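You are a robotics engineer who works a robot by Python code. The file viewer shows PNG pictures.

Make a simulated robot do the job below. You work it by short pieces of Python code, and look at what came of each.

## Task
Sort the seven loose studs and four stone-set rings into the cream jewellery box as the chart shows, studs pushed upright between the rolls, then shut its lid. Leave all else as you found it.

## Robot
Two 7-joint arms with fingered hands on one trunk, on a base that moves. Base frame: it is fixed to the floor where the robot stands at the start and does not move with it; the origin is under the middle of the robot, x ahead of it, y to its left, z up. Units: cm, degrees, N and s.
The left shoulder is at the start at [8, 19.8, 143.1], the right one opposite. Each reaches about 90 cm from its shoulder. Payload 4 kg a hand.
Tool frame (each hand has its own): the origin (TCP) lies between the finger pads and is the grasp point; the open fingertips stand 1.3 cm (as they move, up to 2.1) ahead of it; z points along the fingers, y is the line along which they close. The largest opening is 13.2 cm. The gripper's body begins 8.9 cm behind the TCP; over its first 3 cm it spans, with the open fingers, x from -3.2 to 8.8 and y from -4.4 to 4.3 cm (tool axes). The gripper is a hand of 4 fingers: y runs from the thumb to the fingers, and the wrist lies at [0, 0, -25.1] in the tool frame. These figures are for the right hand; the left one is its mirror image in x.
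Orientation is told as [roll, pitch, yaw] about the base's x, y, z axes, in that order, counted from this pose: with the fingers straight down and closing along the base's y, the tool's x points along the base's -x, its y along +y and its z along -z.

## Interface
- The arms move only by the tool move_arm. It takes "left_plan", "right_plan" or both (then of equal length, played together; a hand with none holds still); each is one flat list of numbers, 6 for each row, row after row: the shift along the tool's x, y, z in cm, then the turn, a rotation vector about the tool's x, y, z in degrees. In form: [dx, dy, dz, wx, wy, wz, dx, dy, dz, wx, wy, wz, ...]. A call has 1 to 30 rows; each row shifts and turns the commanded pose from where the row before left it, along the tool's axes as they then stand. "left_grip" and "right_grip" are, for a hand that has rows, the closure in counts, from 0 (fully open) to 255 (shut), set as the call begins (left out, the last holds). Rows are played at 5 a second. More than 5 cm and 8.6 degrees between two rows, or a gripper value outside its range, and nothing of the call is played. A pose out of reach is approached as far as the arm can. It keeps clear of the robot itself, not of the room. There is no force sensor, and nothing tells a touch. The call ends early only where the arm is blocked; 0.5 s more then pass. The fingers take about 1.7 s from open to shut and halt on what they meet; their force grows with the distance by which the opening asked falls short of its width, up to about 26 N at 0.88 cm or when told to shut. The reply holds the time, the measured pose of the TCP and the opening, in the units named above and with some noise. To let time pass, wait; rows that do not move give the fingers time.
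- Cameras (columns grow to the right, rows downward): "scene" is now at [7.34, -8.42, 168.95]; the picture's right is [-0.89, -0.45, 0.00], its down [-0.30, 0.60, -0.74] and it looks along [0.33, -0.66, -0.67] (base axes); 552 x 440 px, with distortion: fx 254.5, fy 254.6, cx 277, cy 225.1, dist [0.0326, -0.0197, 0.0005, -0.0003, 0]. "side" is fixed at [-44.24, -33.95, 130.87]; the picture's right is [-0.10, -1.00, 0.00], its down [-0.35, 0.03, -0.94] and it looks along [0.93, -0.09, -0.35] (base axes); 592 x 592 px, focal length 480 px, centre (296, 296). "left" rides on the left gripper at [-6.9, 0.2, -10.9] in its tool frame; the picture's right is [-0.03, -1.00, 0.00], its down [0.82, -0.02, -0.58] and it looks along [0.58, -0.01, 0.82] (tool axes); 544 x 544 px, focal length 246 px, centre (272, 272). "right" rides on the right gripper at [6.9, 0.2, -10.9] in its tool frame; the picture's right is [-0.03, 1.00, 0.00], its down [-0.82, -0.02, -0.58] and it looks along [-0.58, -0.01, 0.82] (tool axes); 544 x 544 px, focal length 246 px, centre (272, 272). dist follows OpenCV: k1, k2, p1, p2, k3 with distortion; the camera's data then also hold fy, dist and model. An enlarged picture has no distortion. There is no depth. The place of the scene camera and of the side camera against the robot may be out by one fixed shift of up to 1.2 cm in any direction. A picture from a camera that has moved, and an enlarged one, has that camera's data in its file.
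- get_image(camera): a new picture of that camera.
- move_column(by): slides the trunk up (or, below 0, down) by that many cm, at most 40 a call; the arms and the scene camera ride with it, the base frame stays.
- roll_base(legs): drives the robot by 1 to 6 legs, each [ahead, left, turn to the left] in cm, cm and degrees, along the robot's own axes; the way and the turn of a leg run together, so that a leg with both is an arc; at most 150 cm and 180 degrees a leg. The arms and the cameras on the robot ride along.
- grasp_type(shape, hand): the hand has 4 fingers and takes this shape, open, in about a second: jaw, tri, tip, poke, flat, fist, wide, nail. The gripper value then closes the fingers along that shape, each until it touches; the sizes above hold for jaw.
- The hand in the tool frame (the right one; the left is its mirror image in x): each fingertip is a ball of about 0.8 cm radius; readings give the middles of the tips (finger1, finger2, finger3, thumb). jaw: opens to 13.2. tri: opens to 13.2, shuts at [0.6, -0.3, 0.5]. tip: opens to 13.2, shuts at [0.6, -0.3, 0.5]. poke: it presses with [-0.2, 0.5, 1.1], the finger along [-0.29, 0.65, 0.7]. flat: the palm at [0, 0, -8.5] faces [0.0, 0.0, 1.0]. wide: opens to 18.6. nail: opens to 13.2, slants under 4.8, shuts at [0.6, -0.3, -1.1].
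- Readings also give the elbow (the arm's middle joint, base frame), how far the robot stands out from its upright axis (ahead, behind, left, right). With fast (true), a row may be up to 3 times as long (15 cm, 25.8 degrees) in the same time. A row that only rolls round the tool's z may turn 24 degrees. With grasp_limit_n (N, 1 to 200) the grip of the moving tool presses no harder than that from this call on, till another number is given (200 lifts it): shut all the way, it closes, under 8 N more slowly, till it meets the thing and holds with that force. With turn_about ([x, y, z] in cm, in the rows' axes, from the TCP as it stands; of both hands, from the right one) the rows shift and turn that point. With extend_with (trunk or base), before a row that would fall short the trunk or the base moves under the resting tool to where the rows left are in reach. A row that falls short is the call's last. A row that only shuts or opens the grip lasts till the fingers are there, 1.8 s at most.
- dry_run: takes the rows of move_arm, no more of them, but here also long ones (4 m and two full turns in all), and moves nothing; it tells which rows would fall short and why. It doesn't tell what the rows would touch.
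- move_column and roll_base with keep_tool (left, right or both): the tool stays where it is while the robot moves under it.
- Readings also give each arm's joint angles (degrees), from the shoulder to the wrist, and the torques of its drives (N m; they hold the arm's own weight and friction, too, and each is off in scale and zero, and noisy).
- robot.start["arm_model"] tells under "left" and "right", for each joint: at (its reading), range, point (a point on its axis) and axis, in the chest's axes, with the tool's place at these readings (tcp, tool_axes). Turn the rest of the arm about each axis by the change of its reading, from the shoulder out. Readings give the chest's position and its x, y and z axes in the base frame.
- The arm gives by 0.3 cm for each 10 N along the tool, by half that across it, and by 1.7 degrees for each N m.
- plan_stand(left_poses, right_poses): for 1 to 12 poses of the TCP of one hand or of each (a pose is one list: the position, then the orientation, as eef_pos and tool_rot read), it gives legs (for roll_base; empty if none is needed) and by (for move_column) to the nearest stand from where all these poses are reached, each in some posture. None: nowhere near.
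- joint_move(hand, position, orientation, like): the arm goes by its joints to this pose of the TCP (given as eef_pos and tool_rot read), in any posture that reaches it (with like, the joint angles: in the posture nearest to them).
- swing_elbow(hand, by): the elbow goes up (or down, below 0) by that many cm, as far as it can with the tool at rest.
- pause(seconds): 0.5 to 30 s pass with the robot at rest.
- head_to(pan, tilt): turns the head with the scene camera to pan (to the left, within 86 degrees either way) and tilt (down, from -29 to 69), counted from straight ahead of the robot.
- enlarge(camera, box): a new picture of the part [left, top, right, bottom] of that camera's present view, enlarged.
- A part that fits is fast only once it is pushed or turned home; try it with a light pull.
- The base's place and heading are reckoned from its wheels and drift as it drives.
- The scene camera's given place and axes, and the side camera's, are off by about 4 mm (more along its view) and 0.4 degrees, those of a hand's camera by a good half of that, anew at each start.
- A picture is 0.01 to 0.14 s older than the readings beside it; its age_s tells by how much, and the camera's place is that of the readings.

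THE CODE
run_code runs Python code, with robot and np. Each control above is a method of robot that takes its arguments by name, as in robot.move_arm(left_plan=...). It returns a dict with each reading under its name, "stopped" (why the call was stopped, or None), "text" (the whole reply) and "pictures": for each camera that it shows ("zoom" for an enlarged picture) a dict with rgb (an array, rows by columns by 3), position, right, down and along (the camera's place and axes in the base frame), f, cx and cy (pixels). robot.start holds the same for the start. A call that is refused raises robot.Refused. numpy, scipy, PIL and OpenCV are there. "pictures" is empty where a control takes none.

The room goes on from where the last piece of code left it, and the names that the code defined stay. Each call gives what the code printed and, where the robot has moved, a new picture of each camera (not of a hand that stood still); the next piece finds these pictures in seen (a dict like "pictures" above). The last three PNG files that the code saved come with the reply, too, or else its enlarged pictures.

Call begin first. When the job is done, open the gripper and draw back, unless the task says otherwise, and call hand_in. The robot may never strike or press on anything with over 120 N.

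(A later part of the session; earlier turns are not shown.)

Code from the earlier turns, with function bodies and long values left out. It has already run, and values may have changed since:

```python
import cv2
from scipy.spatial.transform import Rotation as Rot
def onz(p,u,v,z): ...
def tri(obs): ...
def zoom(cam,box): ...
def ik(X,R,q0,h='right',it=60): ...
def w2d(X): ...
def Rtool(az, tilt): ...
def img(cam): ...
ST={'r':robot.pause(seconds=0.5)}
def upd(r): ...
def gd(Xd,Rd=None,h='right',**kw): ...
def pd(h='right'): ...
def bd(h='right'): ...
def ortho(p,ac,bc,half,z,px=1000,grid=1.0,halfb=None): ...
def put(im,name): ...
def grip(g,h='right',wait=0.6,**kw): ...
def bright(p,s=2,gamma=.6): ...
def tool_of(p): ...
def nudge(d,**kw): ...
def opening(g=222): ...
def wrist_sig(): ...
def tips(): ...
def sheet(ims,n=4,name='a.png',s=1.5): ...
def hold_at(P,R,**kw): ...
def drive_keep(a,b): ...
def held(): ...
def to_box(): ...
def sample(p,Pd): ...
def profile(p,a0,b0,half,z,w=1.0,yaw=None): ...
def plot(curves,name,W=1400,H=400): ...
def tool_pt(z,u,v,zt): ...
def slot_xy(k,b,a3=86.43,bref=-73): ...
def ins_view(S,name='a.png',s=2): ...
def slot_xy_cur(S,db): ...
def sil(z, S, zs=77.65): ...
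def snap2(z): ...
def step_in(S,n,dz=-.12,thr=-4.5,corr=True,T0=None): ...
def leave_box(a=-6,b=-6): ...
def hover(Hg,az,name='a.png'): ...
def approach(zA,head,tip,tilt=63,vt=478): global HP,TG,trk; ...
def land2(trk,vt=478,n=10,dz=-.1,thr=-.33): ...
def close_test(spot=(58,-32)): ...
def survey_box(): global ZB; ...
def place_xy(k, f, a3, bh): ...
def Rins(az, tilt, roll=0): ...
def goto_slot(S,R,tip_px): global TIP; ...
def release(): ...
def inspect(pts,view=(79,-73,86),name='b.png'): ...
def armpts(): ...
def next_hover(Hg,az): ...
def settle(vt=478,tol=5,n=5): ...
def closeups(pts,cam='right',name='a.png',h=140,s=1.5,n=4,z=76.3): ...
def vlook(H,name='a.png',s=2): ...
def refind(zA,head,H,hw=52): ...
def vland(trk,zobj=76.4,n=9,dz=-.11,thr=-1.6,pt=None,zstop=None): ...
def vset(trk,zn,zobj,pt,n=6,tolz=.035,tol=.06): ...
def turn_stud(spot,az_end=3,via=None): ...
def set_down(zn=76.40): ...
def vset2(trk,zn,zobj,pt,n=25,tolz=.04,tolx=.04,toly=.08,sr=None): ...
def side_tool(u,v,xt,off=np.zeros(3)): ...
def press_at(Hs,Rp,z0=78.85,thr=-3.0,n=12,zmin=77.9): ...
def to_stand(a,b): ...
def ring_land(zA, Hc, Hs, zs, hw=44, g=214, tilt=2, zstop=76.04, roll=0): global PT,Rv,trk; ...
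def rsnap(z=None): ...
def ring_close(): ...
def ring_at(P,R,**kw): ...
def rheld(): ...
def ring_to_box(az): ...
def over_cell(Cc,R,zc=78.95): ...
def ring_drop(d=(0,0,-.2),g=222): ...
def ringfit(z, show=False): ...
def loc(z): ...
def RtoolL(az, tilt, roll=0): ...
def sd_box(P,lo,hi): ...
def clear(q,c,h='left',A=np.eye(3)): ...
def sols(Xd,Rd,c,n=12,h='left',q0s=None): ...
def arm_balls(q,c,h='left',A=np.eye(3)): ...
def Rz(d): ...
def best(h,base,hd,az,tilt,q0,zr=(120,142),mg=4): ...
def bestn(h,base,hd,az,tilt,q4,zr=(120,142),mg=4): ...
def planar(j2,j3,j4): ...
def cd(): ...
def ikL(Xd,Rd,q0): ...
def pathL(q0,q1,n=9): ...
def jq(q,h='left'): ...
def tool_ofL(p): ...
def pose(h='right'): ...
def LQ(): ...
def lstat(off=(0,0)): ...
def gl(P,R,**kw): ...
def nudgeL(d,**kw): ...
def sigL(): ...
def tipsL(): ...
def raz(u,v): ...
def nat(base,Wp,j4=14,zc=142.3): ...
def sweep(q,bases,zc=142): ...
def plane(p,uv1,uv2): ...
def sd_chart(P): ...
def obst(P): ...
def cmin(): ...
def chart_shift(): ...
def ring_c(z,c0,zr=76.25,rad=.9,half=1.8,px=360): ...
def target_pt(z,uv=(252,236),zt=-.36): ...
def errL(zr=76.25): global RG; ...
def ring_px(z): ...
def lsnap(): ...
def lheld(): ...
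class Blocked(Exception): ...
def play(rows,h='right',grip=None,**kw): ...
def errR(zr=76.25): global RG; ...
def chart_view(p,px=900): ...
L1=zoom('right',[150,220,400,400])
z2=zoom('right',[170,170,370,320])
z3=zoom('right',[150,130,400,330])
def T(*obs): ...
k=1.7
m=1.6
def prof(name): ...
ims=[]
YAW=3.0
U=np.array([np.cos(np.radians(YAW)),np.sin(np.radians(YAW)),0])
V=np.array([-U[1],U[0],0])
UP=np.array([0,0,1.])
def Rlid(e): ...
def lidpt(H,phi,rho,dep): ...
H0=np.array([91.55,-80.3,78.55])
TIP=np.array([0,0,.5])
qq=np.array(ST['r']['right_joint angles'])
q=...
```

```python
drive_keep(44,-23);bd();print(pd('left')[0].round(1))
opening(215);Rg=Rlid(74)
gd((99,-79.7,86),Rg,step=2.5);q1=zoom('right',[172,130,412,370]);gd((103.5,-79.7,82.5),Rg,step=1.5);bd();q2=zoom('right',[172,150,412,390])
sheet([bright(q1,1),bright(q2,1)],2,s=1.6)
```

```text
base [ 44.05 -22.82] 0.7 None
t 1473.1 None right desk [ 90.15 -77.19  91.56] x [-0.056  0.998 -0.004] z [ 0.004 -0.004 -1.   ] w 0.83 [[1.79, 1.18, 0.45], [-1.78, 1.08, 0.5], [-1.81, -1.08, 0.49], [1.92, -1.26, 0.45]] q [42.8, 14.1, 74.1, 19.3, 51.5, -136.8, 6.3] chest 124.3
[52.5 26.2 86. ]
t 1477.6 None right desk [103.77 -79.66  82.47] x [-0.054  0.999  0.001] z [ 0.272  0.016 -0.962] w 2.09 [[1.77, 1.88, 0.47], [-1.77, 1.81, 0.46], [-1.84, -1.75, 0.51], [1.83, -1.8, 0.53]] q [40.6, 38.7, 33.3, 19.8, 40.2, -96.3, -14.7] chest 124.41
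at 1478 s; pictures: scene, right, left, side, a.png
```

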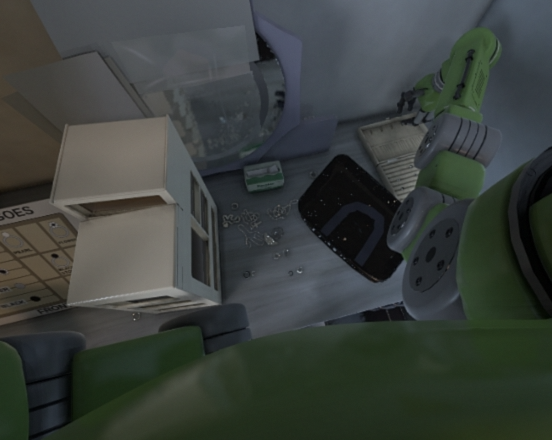

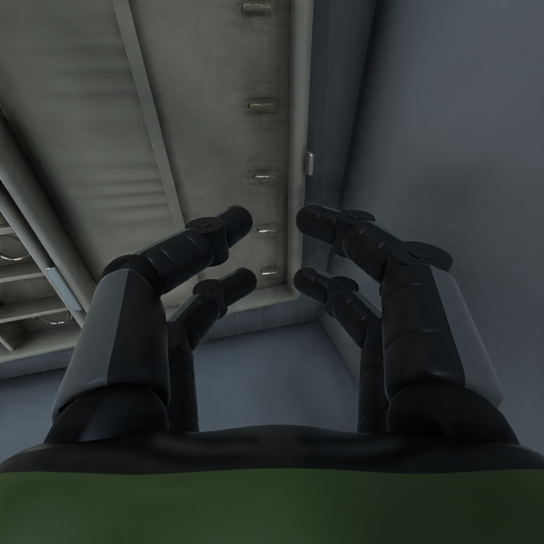

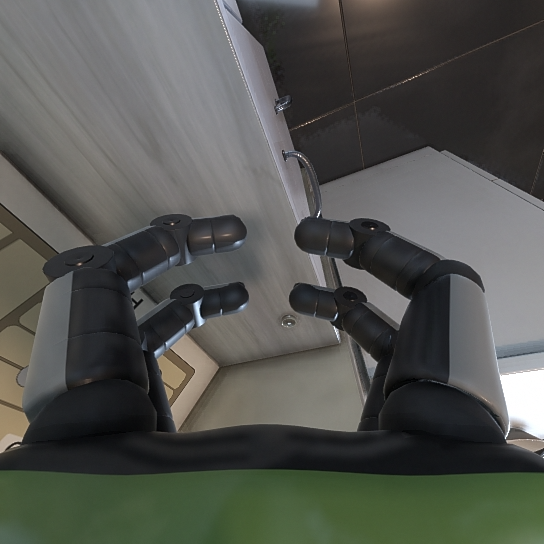

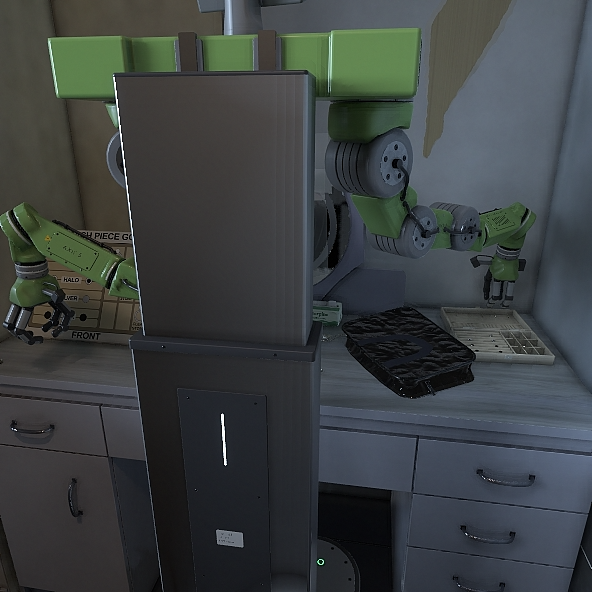

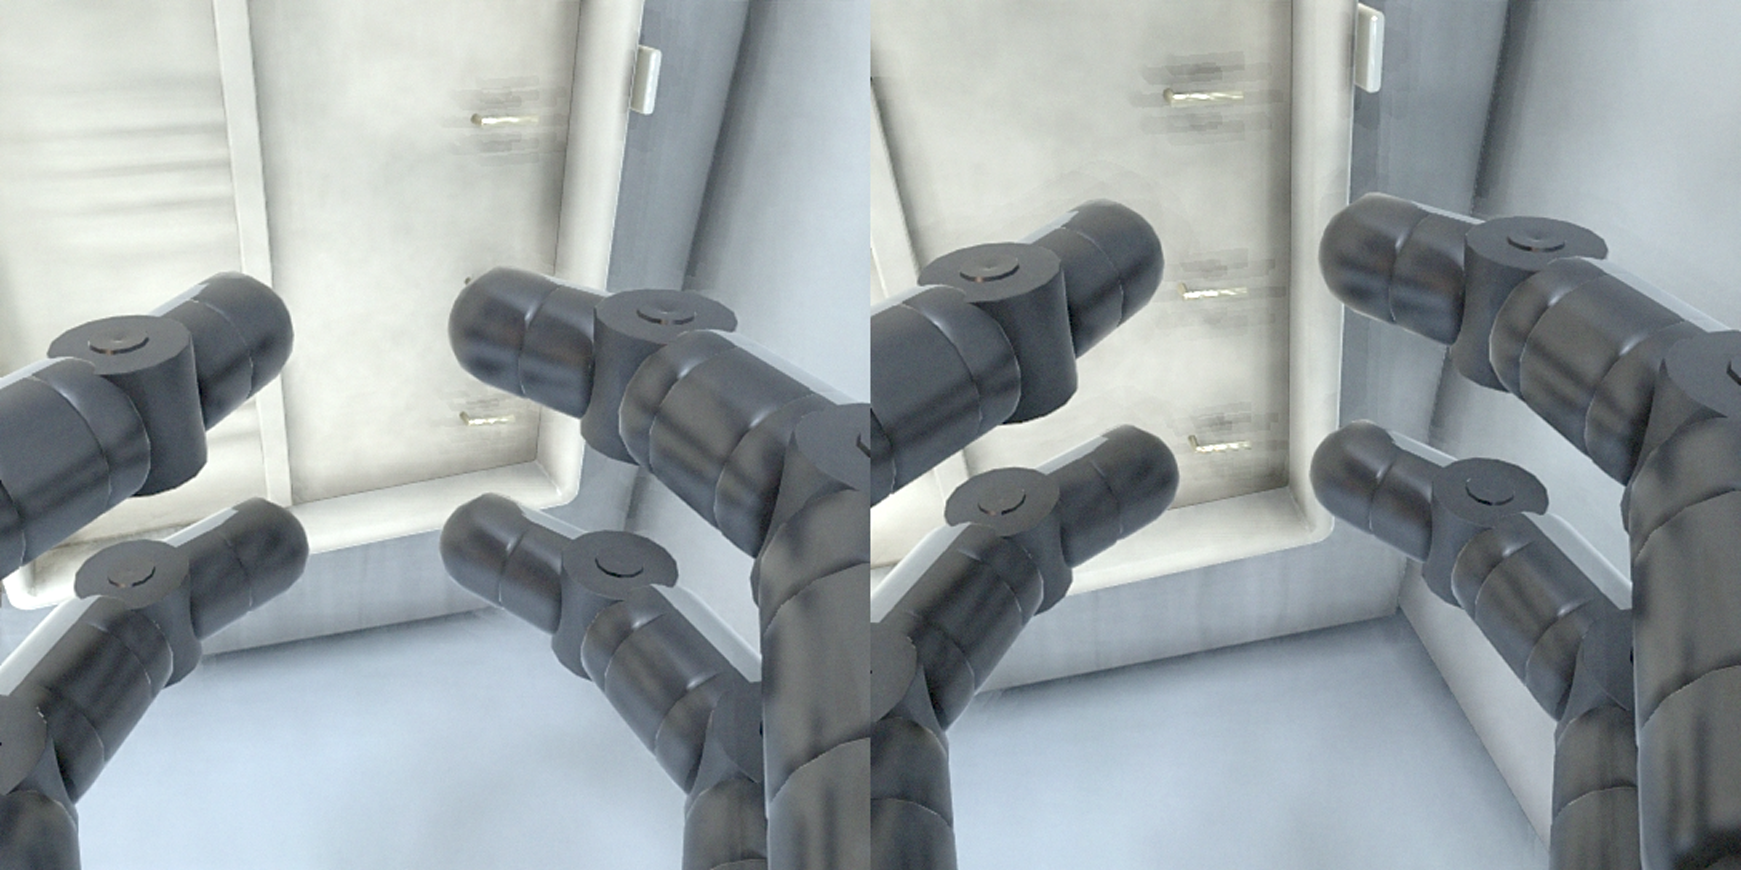

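```python
k=1.6;O=870.4;pr=img('right')
def TT(a,b): return T((q1,a[0]/k,a[1]/k),(q2,(b[0]-O)/k,b[1]/k))
print('floor corner',TT((537,460),(1288,486)))
print('hook3 base',TT((475,117),(1168,93)),'end',TT((538,121),(1243,97)))
print('hook5 base',TT((463,414),(1192,437)))
print('tab corners',TT((661,54),(1384,14)),TT((652,113),(1378,91)))
print('rim corner',TT((573,499),(1328,538)))
print('room corner',w2d(onz(q2,(1400-O)/k,604/k,76)).round(2),'wall',w2d(onz(q2,(1508-O)/k,0,76)).round(2),w2d(onz(q1,748/k,0,76)).round(2))
for zz in(78.3,78.55):
    print('far outer',[w2d(onz(q2,(u-O)/k,v/k,zz)).round(2) for u,v in((1355,100),(1340,400))],[w2d(onz(q1,u/k,v/k,zz)).round(2) for u,v in((643,0),(610,260))])
print('hinge',w2d(onz(pr,52,270,78.6)).round(2),w2d(onz(pr,77,306,78.6)).round(2))
put(ortho(q2,104.5,-80,5,78.5,800,.5),'a.png')
```

```text
floor corner (array([107.13, -86.39,  76.3 ]), [0.01, 0.01])
hook3 base (array([104.28, -76.97,  76.  ]), [0.02, 0.02]) end (array([105.54, -76.95,  76.66]), [0.03, 0.03])
hook5 base (array([104.72, -84.69,  76.06]), [0.0, 0.0])
tab corners (array([107.65, -75.44,  77.8 ]), [0.05, 0.05]) (array([107.62, -76.61,  77.94]), [0.02, 0.02])
rim corner (array([107.63, -86.88,  77.84]), [0.05, 0.05])
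room corner [111.1  -91.73  76.  ] wall [111.06 -75.47  76.  ] [110.85 -74.63  76.  ]
far outer [array([107.04, -76.64,  78.3 ]), array([107.38, -82.71,  78.3 ])] [array([106.69, -74.45,  78.3 ]), array([107.04, -79.74,  78.3 ])]
far outer [array([106.93, -76.58,  78.55]), array([107.26, -82.54,  78.55])] [array([106.54, -74.43,  78.55]), array([106.89, -79.65,  78.55])]
hinge [ 92.01 -80.99  78.6 ] [ 92.23 -83.75  78.6 ]
at 1478 s; pictures: a.png
```

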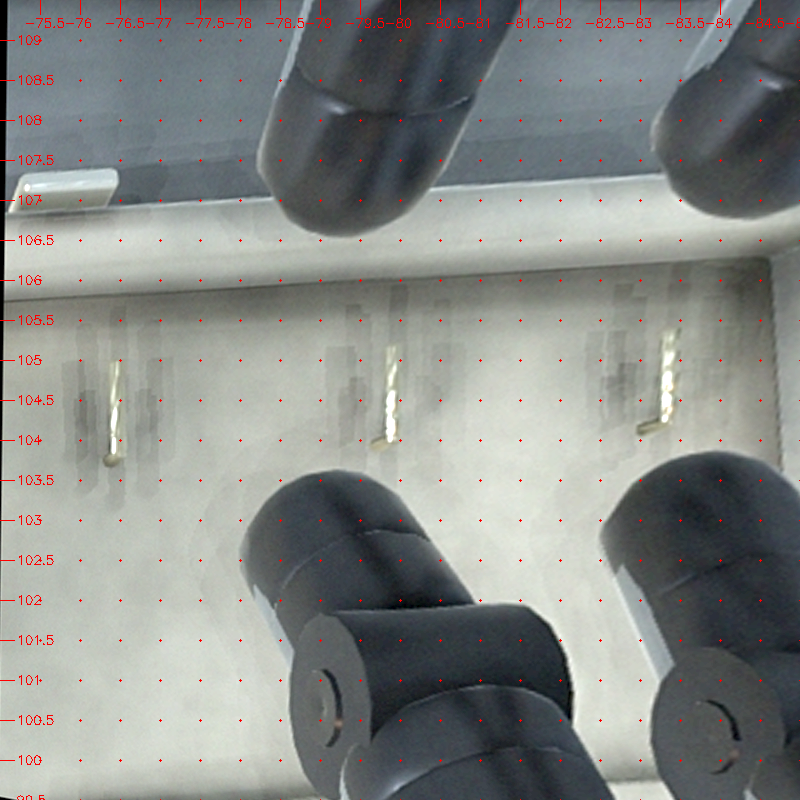

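```python
def tip_at(P,R,**kw): return gd(np.array(P,float)-R@TIP,R,about=TIP,**kw)
def tipmid():
    X,R=pd();return X+R@TIP
Rg=Rlid(72);opening(225);print(tips())
tip_at((105.8,-80.4,81),Rg,step=1);tip_at((106.55,-80.4,79.9),Rg,step=.5);bd()
def lidlook(name='a.png'):
    z=zoom('right',[192,140,392,340]);X,R=tool_of(z);im=ortho(z,106.5,-80.5,4,78.45,800,.5)
    for t in tips():
        P=w2d(X+R@(np.array(t)+[0,.16,0]));cv2.circle(im,(int((-80.5+4-P[1])*100),int((106.5+4-P[0])*100)),80,(0,0,255),1);print(P.round(2),end=' ')
    print(wrist_sig());put(im,name);return z
z=lidlook()
```

```text
[[1.78, 1.48, 0.51], [-1.8, 1.5, 0.55], [-1.8, -1.53, 0.53], [1.87, -1.59, 0.55]]
t 1481.1 None right desk [106.21 -80.58  80.26] x [-0.049  0.999 -0.   ] z [ 0.309  0.015 -0.951] w 1.49 [[1.78, 1.48, 0.51], [-1.8, 1.5, 0.55], [-1.8, -1.53, 0.53], [1.87, -1.59, 0.55]] q [40.1, 51.1, 16.7, 16.6, 37.3, -84.7, -20.5] chest 124.38
[107.84 -78.72  80.28] [108.05 -82.3   80.25] [105.17 -82.44  79.33] [104.93 -78.77  79.29] [18.71 15.8   4.28  0.3   0.3 ]
at 1481 s; pictures: scene, right, side, a.png
```

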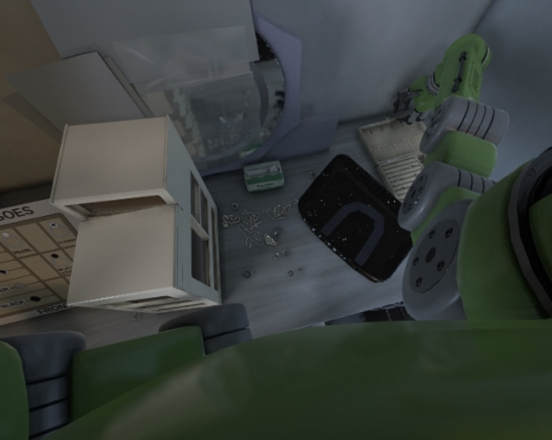

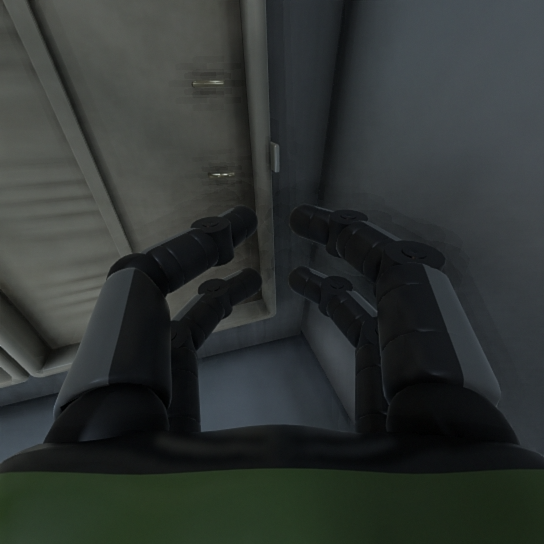

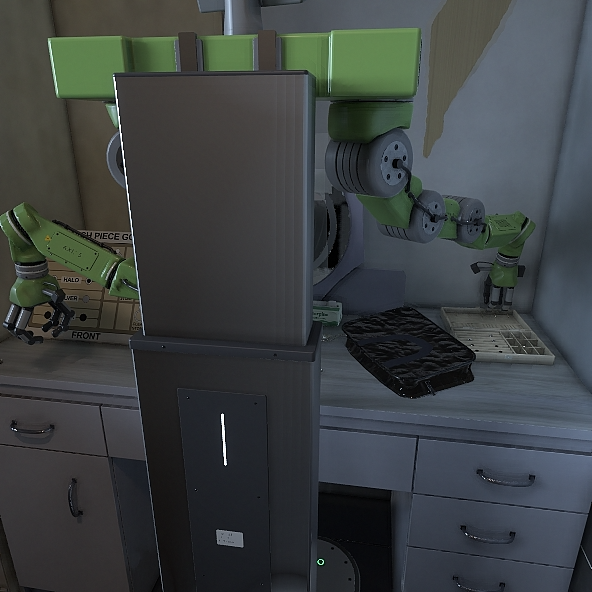

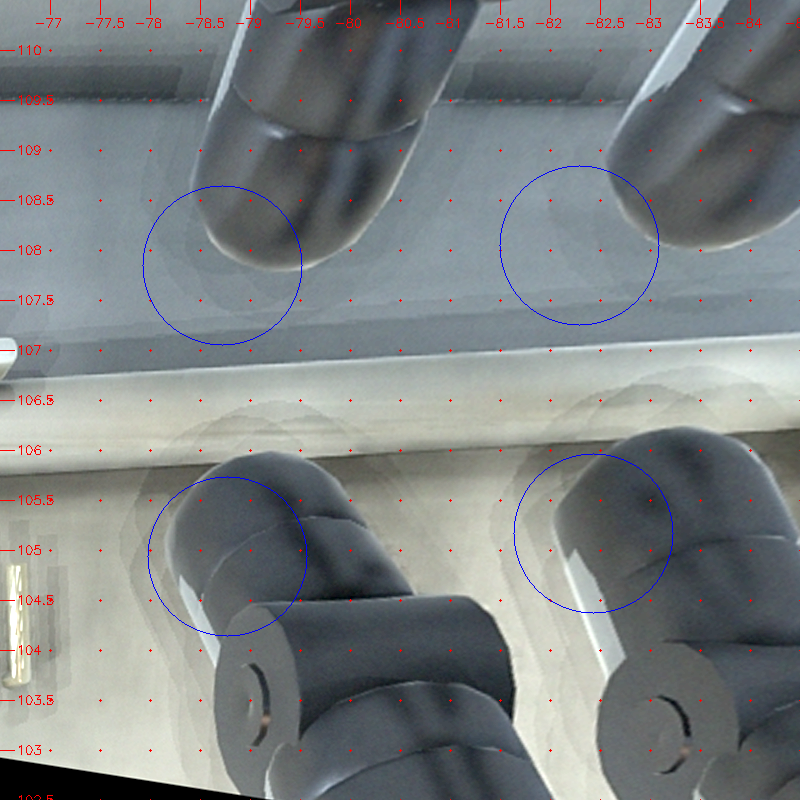

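```python
Ts=[wrist_sig()]
for zt in(79.2,78.7,78.35,78.1,77.95):
    P=tipmid();nudge((np.clip(106.55-P[0],-.15,.15)*.7,0,np.clip(zt-P[2],-.7,0)));P=tipmid();d=wrist_sig()-np.median(Ts,axis=0);Ts.append(wrist_sig());print(P.round(2),d.round(2),d[:3].sum().round(1),np.array(tips())[:,1:].ravel())
    if d[:3].sum()<-2.5: break
z=lidlook();put(bright(z,1.4),'b.png')
```

```text
[106.62 -80.62  79.17] [-0.16 -0.76  0.04 -0.06 -0.03] -0.9 [ 1.48  0.51  1.5   0.55 -1.53  0.53 -1.59  0.55]
[106.62 -80.4   78.61] [-0.1   0.26  0.27  0.11 -0.03] 0.4 [ 1.48  0.51  1.5   0.55 -1.53  0.53 -1.59  0.55]
[106.45 -80.41  78.46] [ 0.26 -0.03 -0.01 -0.01  0.03] 0.2 [ 1.48  0.51  1.5   0.55 -1.53  0.53 -1.59  0.55]
[106.52 -80.29  78.3 ] [-0.85 -0.81 -0.81  0.01  0.06] -2.5 [ 1.48  0.51  1.5   0.55 -1.53  0.53 -1.48  0.5 ]
[106.65 -80.42  78.27] [-1.98 -2.44 -1.16  0.06  0.05] -5.6 [ 1.48  0.51  1.5   0.55 -1.53  0.53 -1.42  0.46]
[108.13 -78.57  78.77] [108.33 -82.14  78.74] [105.44 -82.28  77.82] [105.35 -78.58  77.92] [16.57 13.21  3.15  0.36  0.35]
at 1484 s; pictures: scene, right, side, a.png, b.png
```

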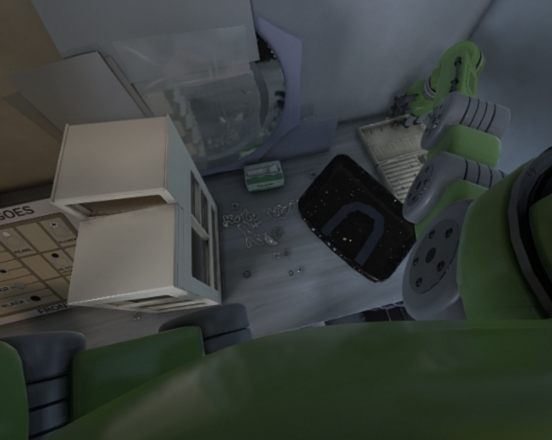

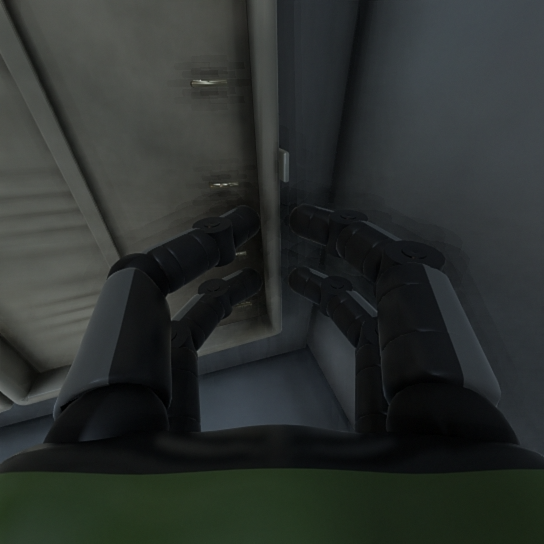

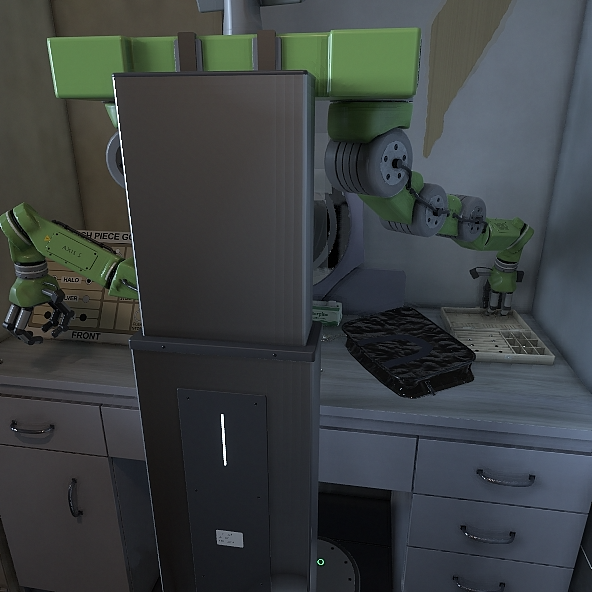

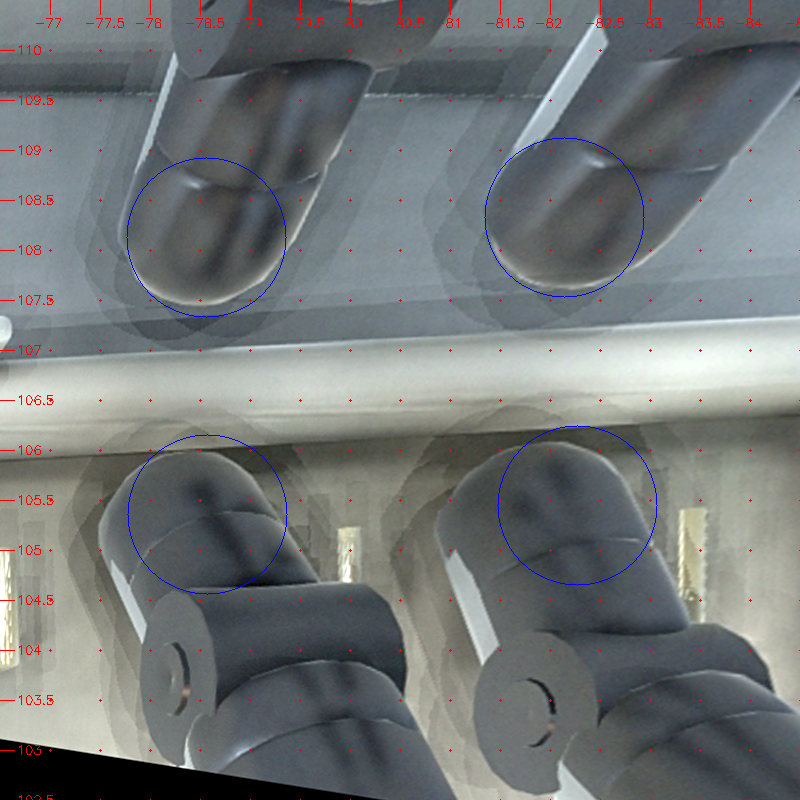

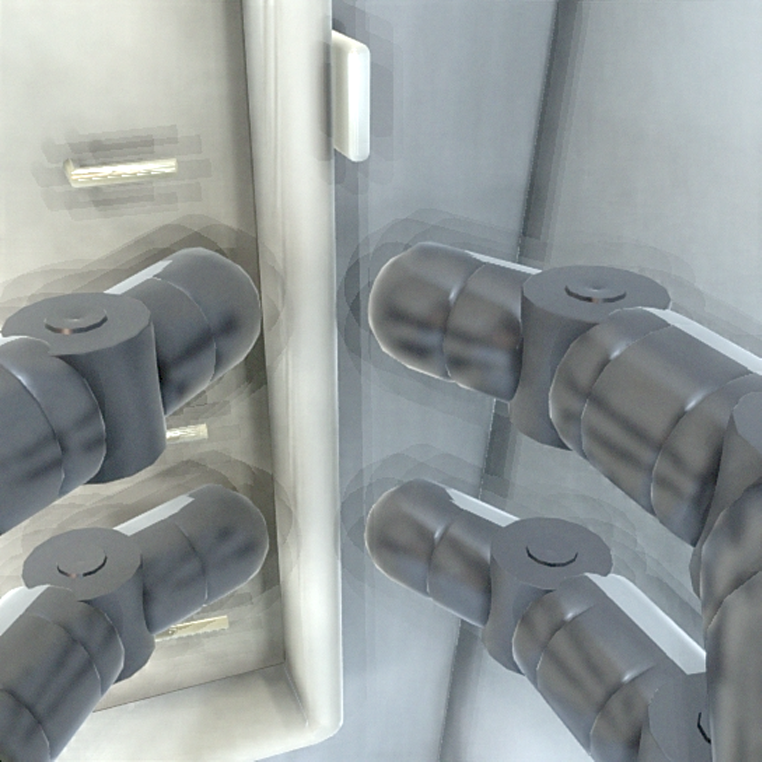

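```python
nudge((0.05,0,.08));print(tipmid().round(2),wrist_sig())
grip(255,grasp_limit_n=6,wait=1.0);print(tips(),ST['r']['right_width'],wrist_sig());i0=bright(zoom('right',[192,140,392,340]),1)
S0=zoom('side',[430,270,570,380])
P0=tipmid();print(P0.round(2));nudge((0,0,.5));i1=bright(zoom('right',[192,140,392,340]),1);print(tips(),wrist_sig());P=tipmid();tip_at(P+[-.05,0,1],Rg,step=.5);i2=bright(zoom('right',[192,140,392,340]),1);print(tips(),wrist_sig(),tipmid().round(2))
sheet([i0,i1,i2],3,s=1)
```

```text
[106.66 -80.42  78.28] [16.63 12.92  3.07  0.27  0.47]
[[1.8, 0.93, 0.48], [-1.83, 0.9, 0.36], [-1.78, -0.91, 0.48], [1.83, -0.87, 0.34]] 0.55 [17.51 14.42  3.98  0.53  0.38]
[106.62 -80.37  77.9 ]
[[1.8, 0.93, 0.48], [-1.83, 0.9, 0.36], [-1.72, -0.96, 0.48], [1.8, -1.08, 0.48]] [18.79 15.47  4.23  0.54  0.35]
[[1.8, 0.93, 0.48], [-1.83, 0.9, 0.36], [-1.72, -0.96, 0.48], [1.8, -1.08, 0.48]] [18.64 15.23  4.34  0.41  0.09] [106.67 -80.4   79.31]
at 1488 s; pictures: scene, right, side, a.png
```

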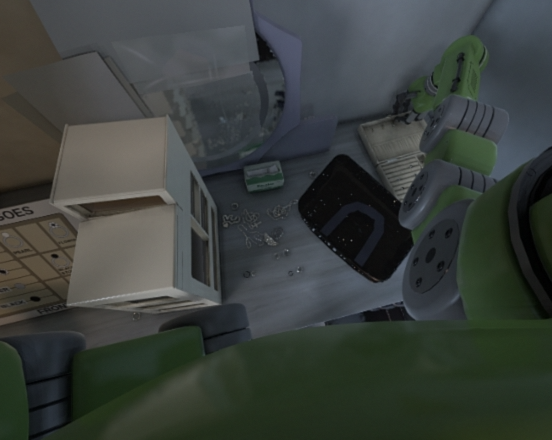

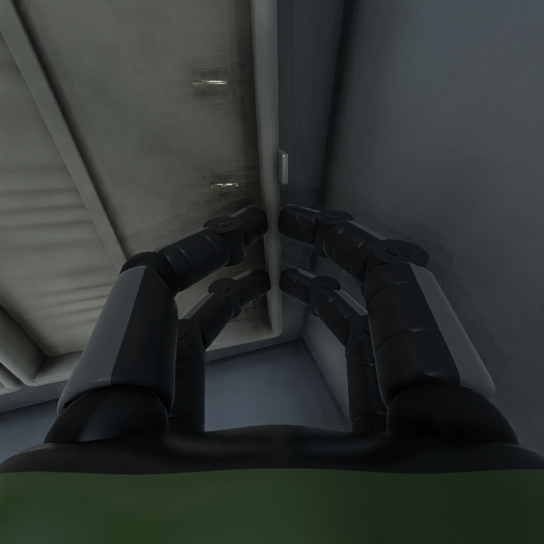

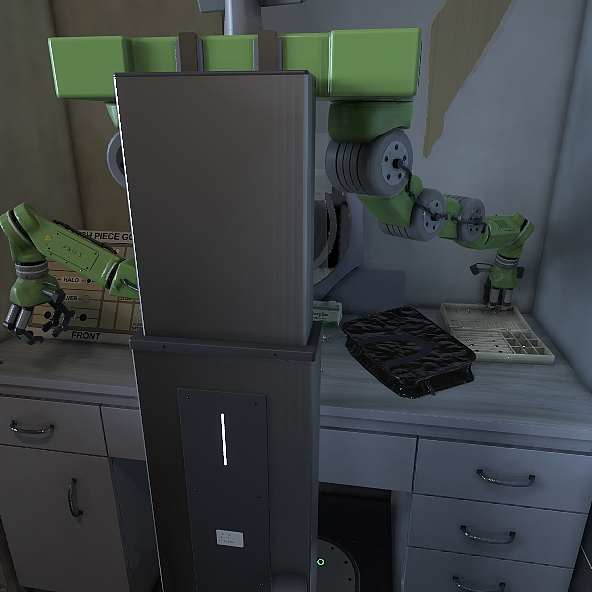

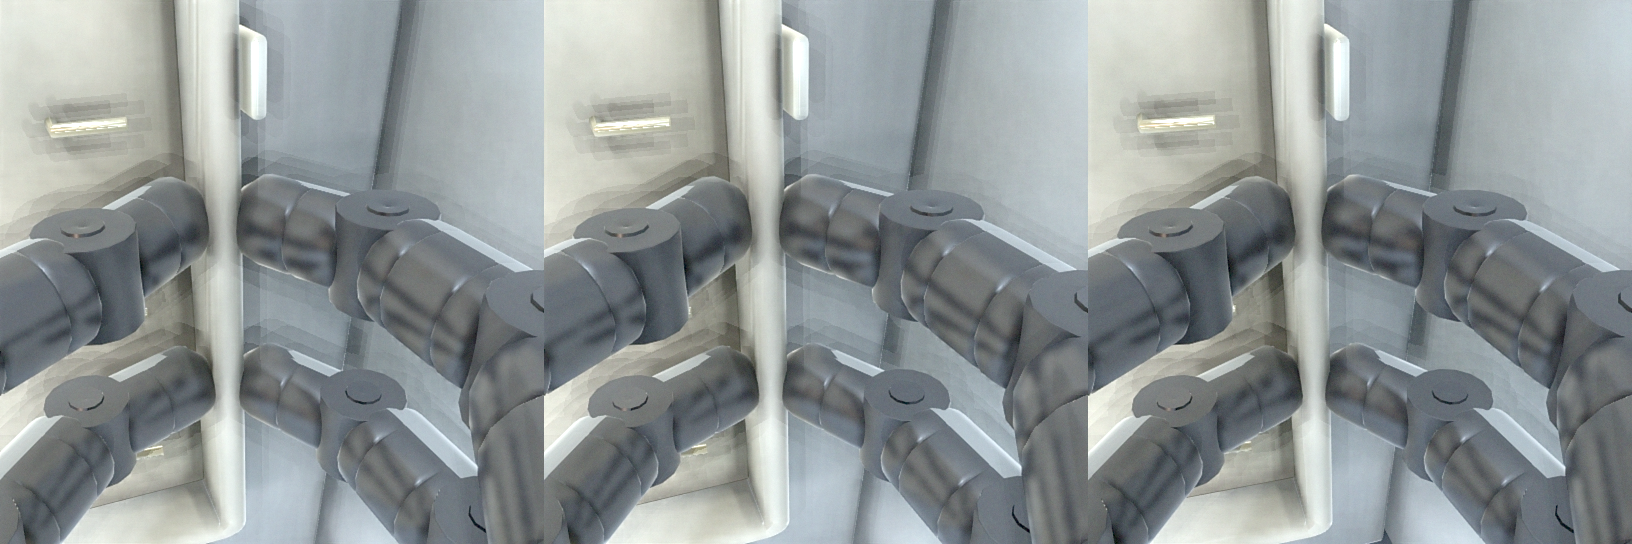

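```python
HG=np.array([106.65,-80.4,78.55])-14.5*U;print(HG.round(2))
BX=[470,335,560,375];B0=None
def gray(p): return cv2.cvtColor(p['rgb'],cv2.COLOR_RGB2GRAY).astype(np.float32)
S0g=gray(S0);BT=S0g[365:455,330:530].copy()
def box_shift():
    z=zoom('side',[430,270,570,380]);m=cv2.matchTemplate(gray(z),BT,cv2.TM_CCOEFF_NORMED);_,v,_,p=cv2.minMaxLoc(m);return (p[0]-330,p[1]-365,round(v,2)),z
def arc(f0,f1,e0,e1,rho=14.5,dep=.65,n=None,off=(0,0,0)):
    n=n or int(np.ceil(abs(f1-f0)/3));X,R=pd();rows=[]
    for i in range(1,n+1):
        t=i/n;Ri=Rlid(e0+(e1-e0)*t);Xi=lidpt(HG,f0+(f1-f0)*t,rho,dep)-Ri@(TIP+np.array(off))
        rows.append(np.r_[R.T@(Xi-X),np.degrees(Rot.from_matrix(R.T@Ri).as_rotvec())]);X,R=Xi,Ri
    return play(rows)
print(lidpt(HG,174,14.5,.65).round(2),box_shift()[0])
ims=[]
for f0,f1,e0,e1 in((174,162,72,71),(162,147,71,62),(147,132,62,52)):
    arc(f0,f1,e0,e1);sh,zs=box_shift();print(f1,tipmid().round(2),sh,tips(),wrist_sig(),ST['r']['right_joint angles']);ims.append(bright(zoom('right',[192,140,392,340]),1))
    if abs(sh[1])>6 or ST['r']['right_width']<.15: break
sheet(ims,3,s=1);put(bright(zs,1.3),'b.png')
```

```text
[ 92.17 -81.16  78.55]
[106.64 -80.4   79.42] (0, 0, 0.98)
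162 [106.02 -80.34  82.33] (-1, 1, 0.97) [[1.8, 0.86, 0.38], [-1.82, 0.74, 0.53], [-1.72, -0.96, 0.48], [1.8, -1.08, 0.48]] [17.68 16.13  4.51  0.51 -0.04] [40.5, 44.7, 27.1, 17.7, 40.2, -90.6, -18.1]
147 [104.55 -80.52  85.99] (0, 1, 0.97) [[1.8, 0.86, 0.38], [-1.82, 0.74, 0.53], [-1.72, -0.96, 0.48], [1.87, -1.01, 0.48]] [16.43 17.49  4.95  0.61  0.47] [44.1, 27.8, 44.1, 26.8, 48.6, -94.5, -18.4]
132 [102.58 -80.74  88.87] (-1, -1, 0.97) [[1.87, 0.79, 0.49], [-1.82, 0.74, 0.53], [-1.72, -0.96, 0.48], [1.86, -0.92, 0.49]] [14.76 16.66  4.51  0.46  0.55] [49.0, 16.1, 52.7, 34.8, 58.1, -94.8, -22.2]
at 1493 s; pictures: scene, right, side, a.png, b.png
```

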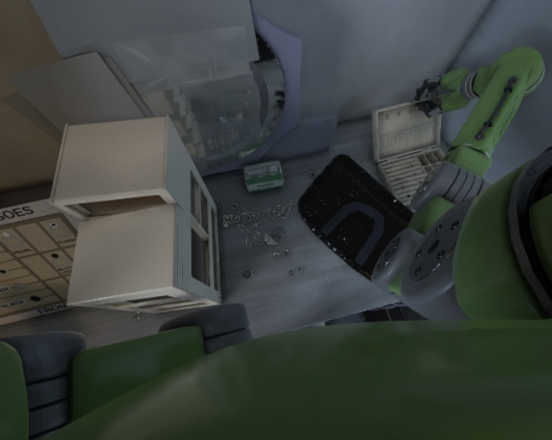

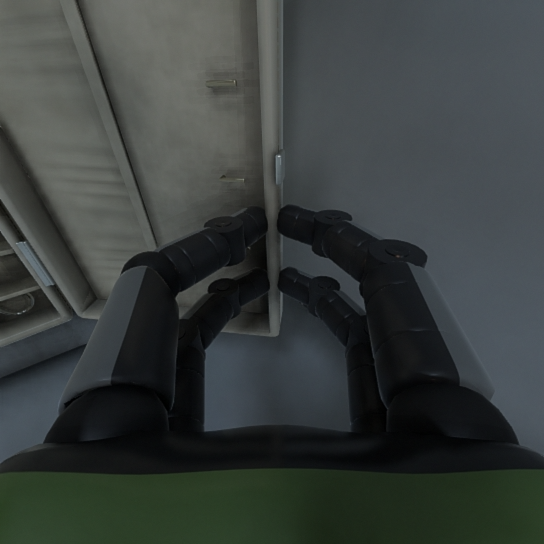

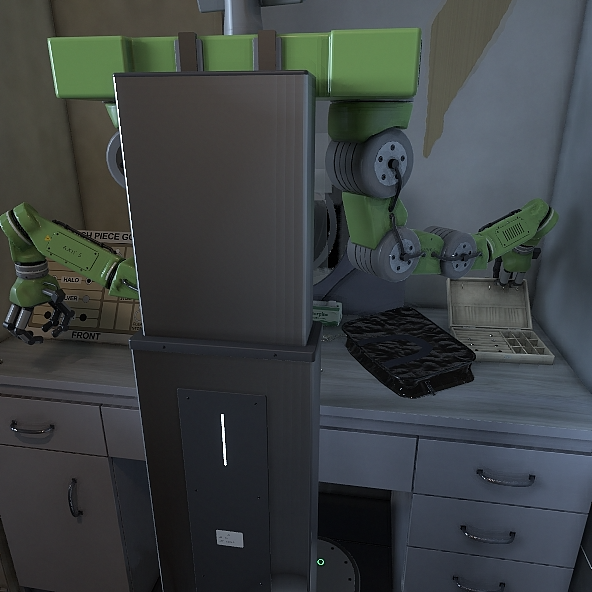

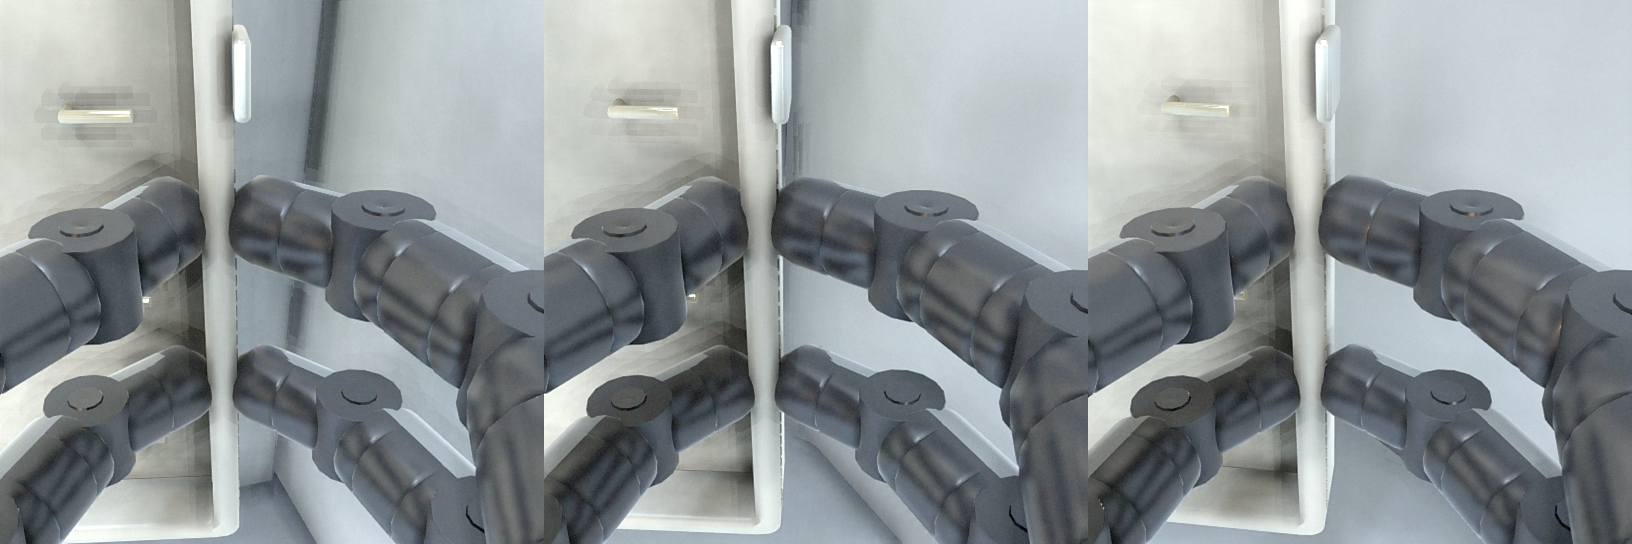

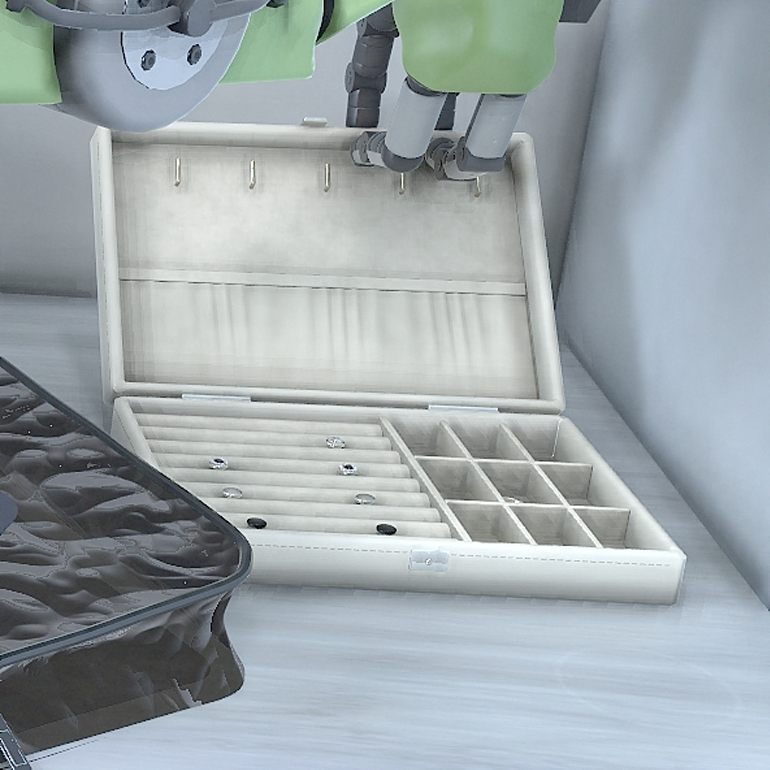

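```python
def zmin():
    c,A=cd();P,rr,nm,_,_=arm_balls(np.array(ST['r']['right_joint angles']),c,'right',A);return (P[:,2]-rr)[:32].min().round(1),(P[:,1]-rr).min().round(1)
ims=[]
for f0,f1,e0,e1 in((132,117,52,41),(117,102,41,29),(102,88,29,17),(88,75,17,7)):
    arc(f0,f1,e0,e1);sh,zs=box_shift();print(f1,tipmid().round(2),sh,tips(),wrist_sig(),ST['r']['right_joint angles'],zmin());ims.append(bright(zoom('right',[192,140,392,340]),1))
    if ST['r']['right_width']<.1 or zmin()[0]<85.5: break
sheet(ims,4,s=.8);put(bright(zs,1.3),'b.png')
```

```text
117 [ 99.34 -80.78  91.24] (-3, 1, 0.92) [[1.87, 0.79, 0.49], [-1.82, 0.74, 0.53], [-1.72, -0.96, 0.48], [1.9, -1.04, 0.55]] [14.45 17.45  4.84  1.18  1.03] [55.2, 4.4, 58.4, 43.4, 68.9, -93.9, -27.7] (np.float64(96.1), np.float64(-86.6))
102 [ 95.91 -80.92  92.64] (-3, 2, 0.91) [[1.85, 0.91, 0.5], [-1.78, 0.88, 0.5], [-1.72, -0.96, 0.48], [1.94, -0.9, 0.43]] [10.93 15.1   4.03  0.53  0.53] [62.1, -4.8, 59.0, 50.7, 81.1, -90.6, -37.1] (np.float64(93.7), np.float64(-86.6))
88 [ 92.01 -81.08  93.3 ] (-3, 3, 0.91) [[1.85, 0.91, 0.5], [-1.78, 0.88, 0.5], [-1.87, -0.87, 0.4], [1.94, -0.9, 0.43]] [ 8.93 13.16  3.28  0.39 -0.1 ] [69.1, -9.5, 55.9, 53.9, 96.0, -90.0, -47.7] (np.float64(91.7), np.float64(-86.8))
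75 [ 88.98 -81.31  92.95] (-2, 3, 0.92) [[1.81, 0.93, 0.48], [-1.74, 1.16, 0.54], [-1.88, -0.85, 0.41], [1.85, -0.82, 0.37]] [ 7.29 11.08  2.67 -0.83  0.12] [74.5, -9.2, 50.5, 52.4, 109.9, -92.8, -57.0] (np.float64(89.9), np.float64(-87.3))
at 1499 s; pictures: scene, right, side, a.png, b.png
```

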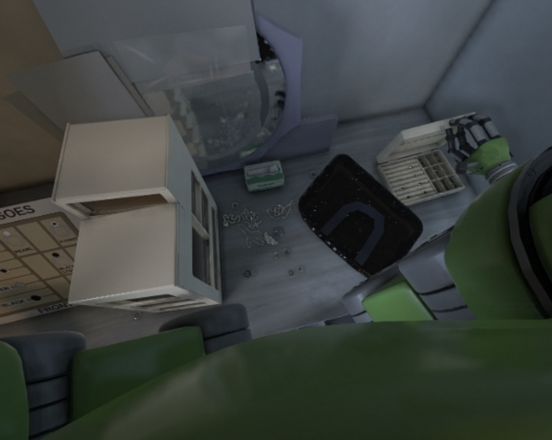

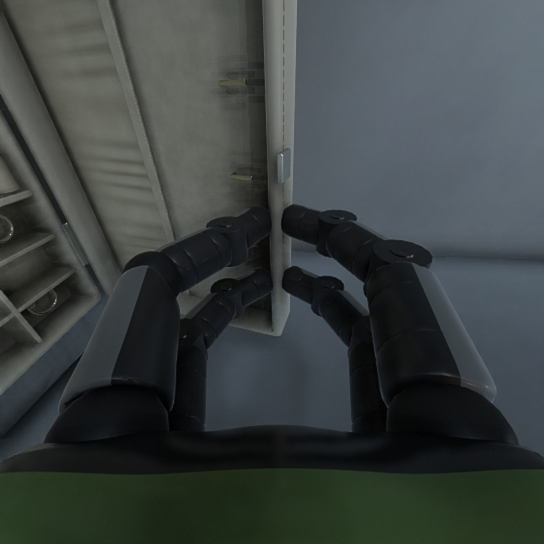

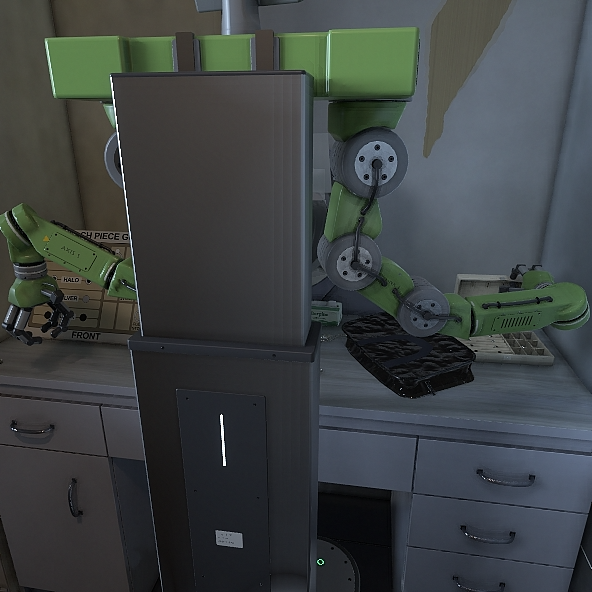

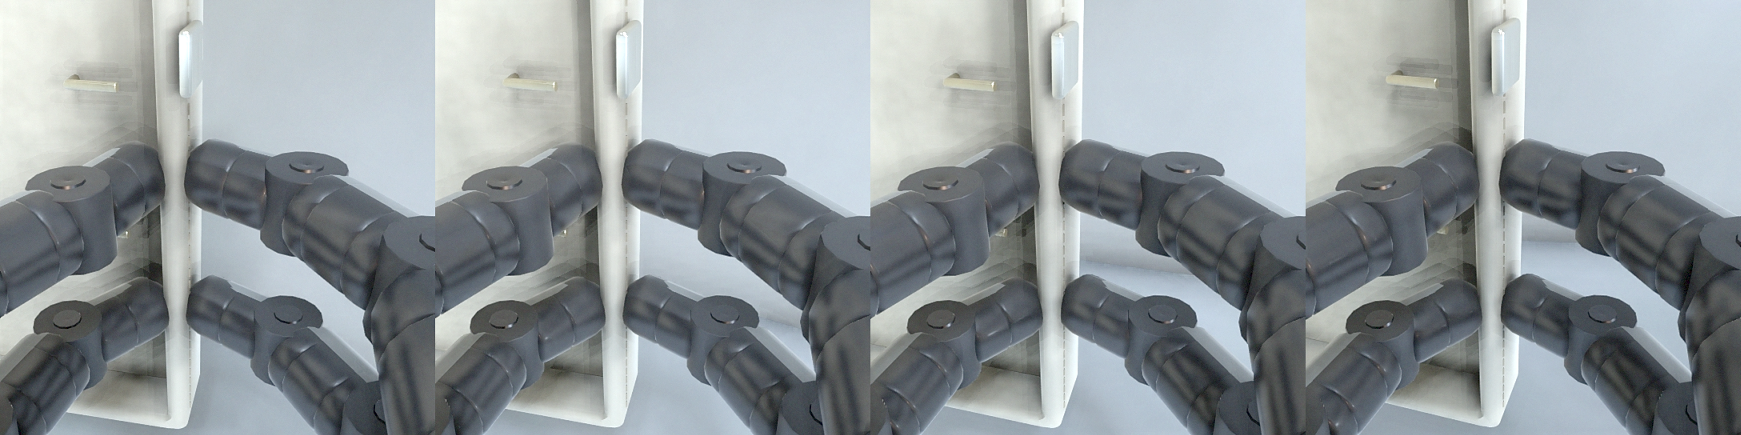

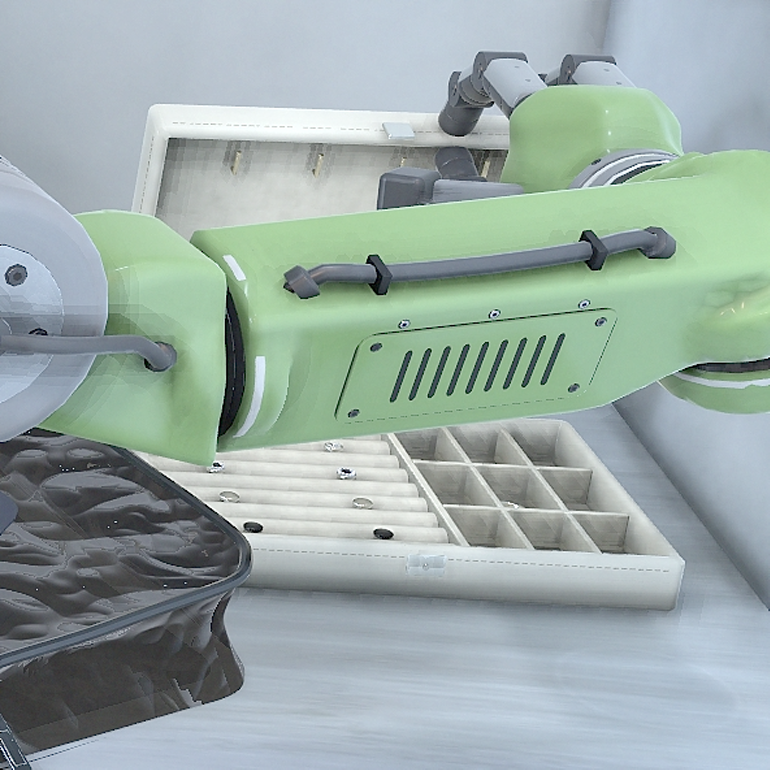

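```python
HG=HG+[-.3,0,0.05]
arc(75,63,7,-4);sh,zs=box_shift();print(tipmid().round(2),sh,tips(),wrist_sig(),ST['r']['right_joint angles'],zmin());i0=bright(zoom('right',[172,130,392,350]),1)
grip(228,wait=1.5);i1=bright(zoom('right',[172,130,392,350]),1);print(tips(),wrist_sig())
sheet([i0,i1],2,s=1.3)
```

```text
[ 85.9  -81.56  91.81] (-202, -310, 0.59) [[1.77, 1.07, 0.5], [-1.81, 1.22, 0.58], [-1.88, -0.85, 0.41], [1.85, -0.82, 0.37]] [ 7.5   9.43  2.15 -0.89  0.09] [79.0, -5.9, 42.8, 47.5, 125.2, -98.6, -65.9] (np.float64(86.0), np.float64(-87.6))
[[1.75, 1.58, 0.62], [-1.83, 1.6, 0.63], [-1.83, -1.23, 0.37], [1.85, -1.24, 0.38]] [ 8.28 11.84  3.2   0.13  0.16]
at 1503 s; pictures: scene, right, side, a.png
```

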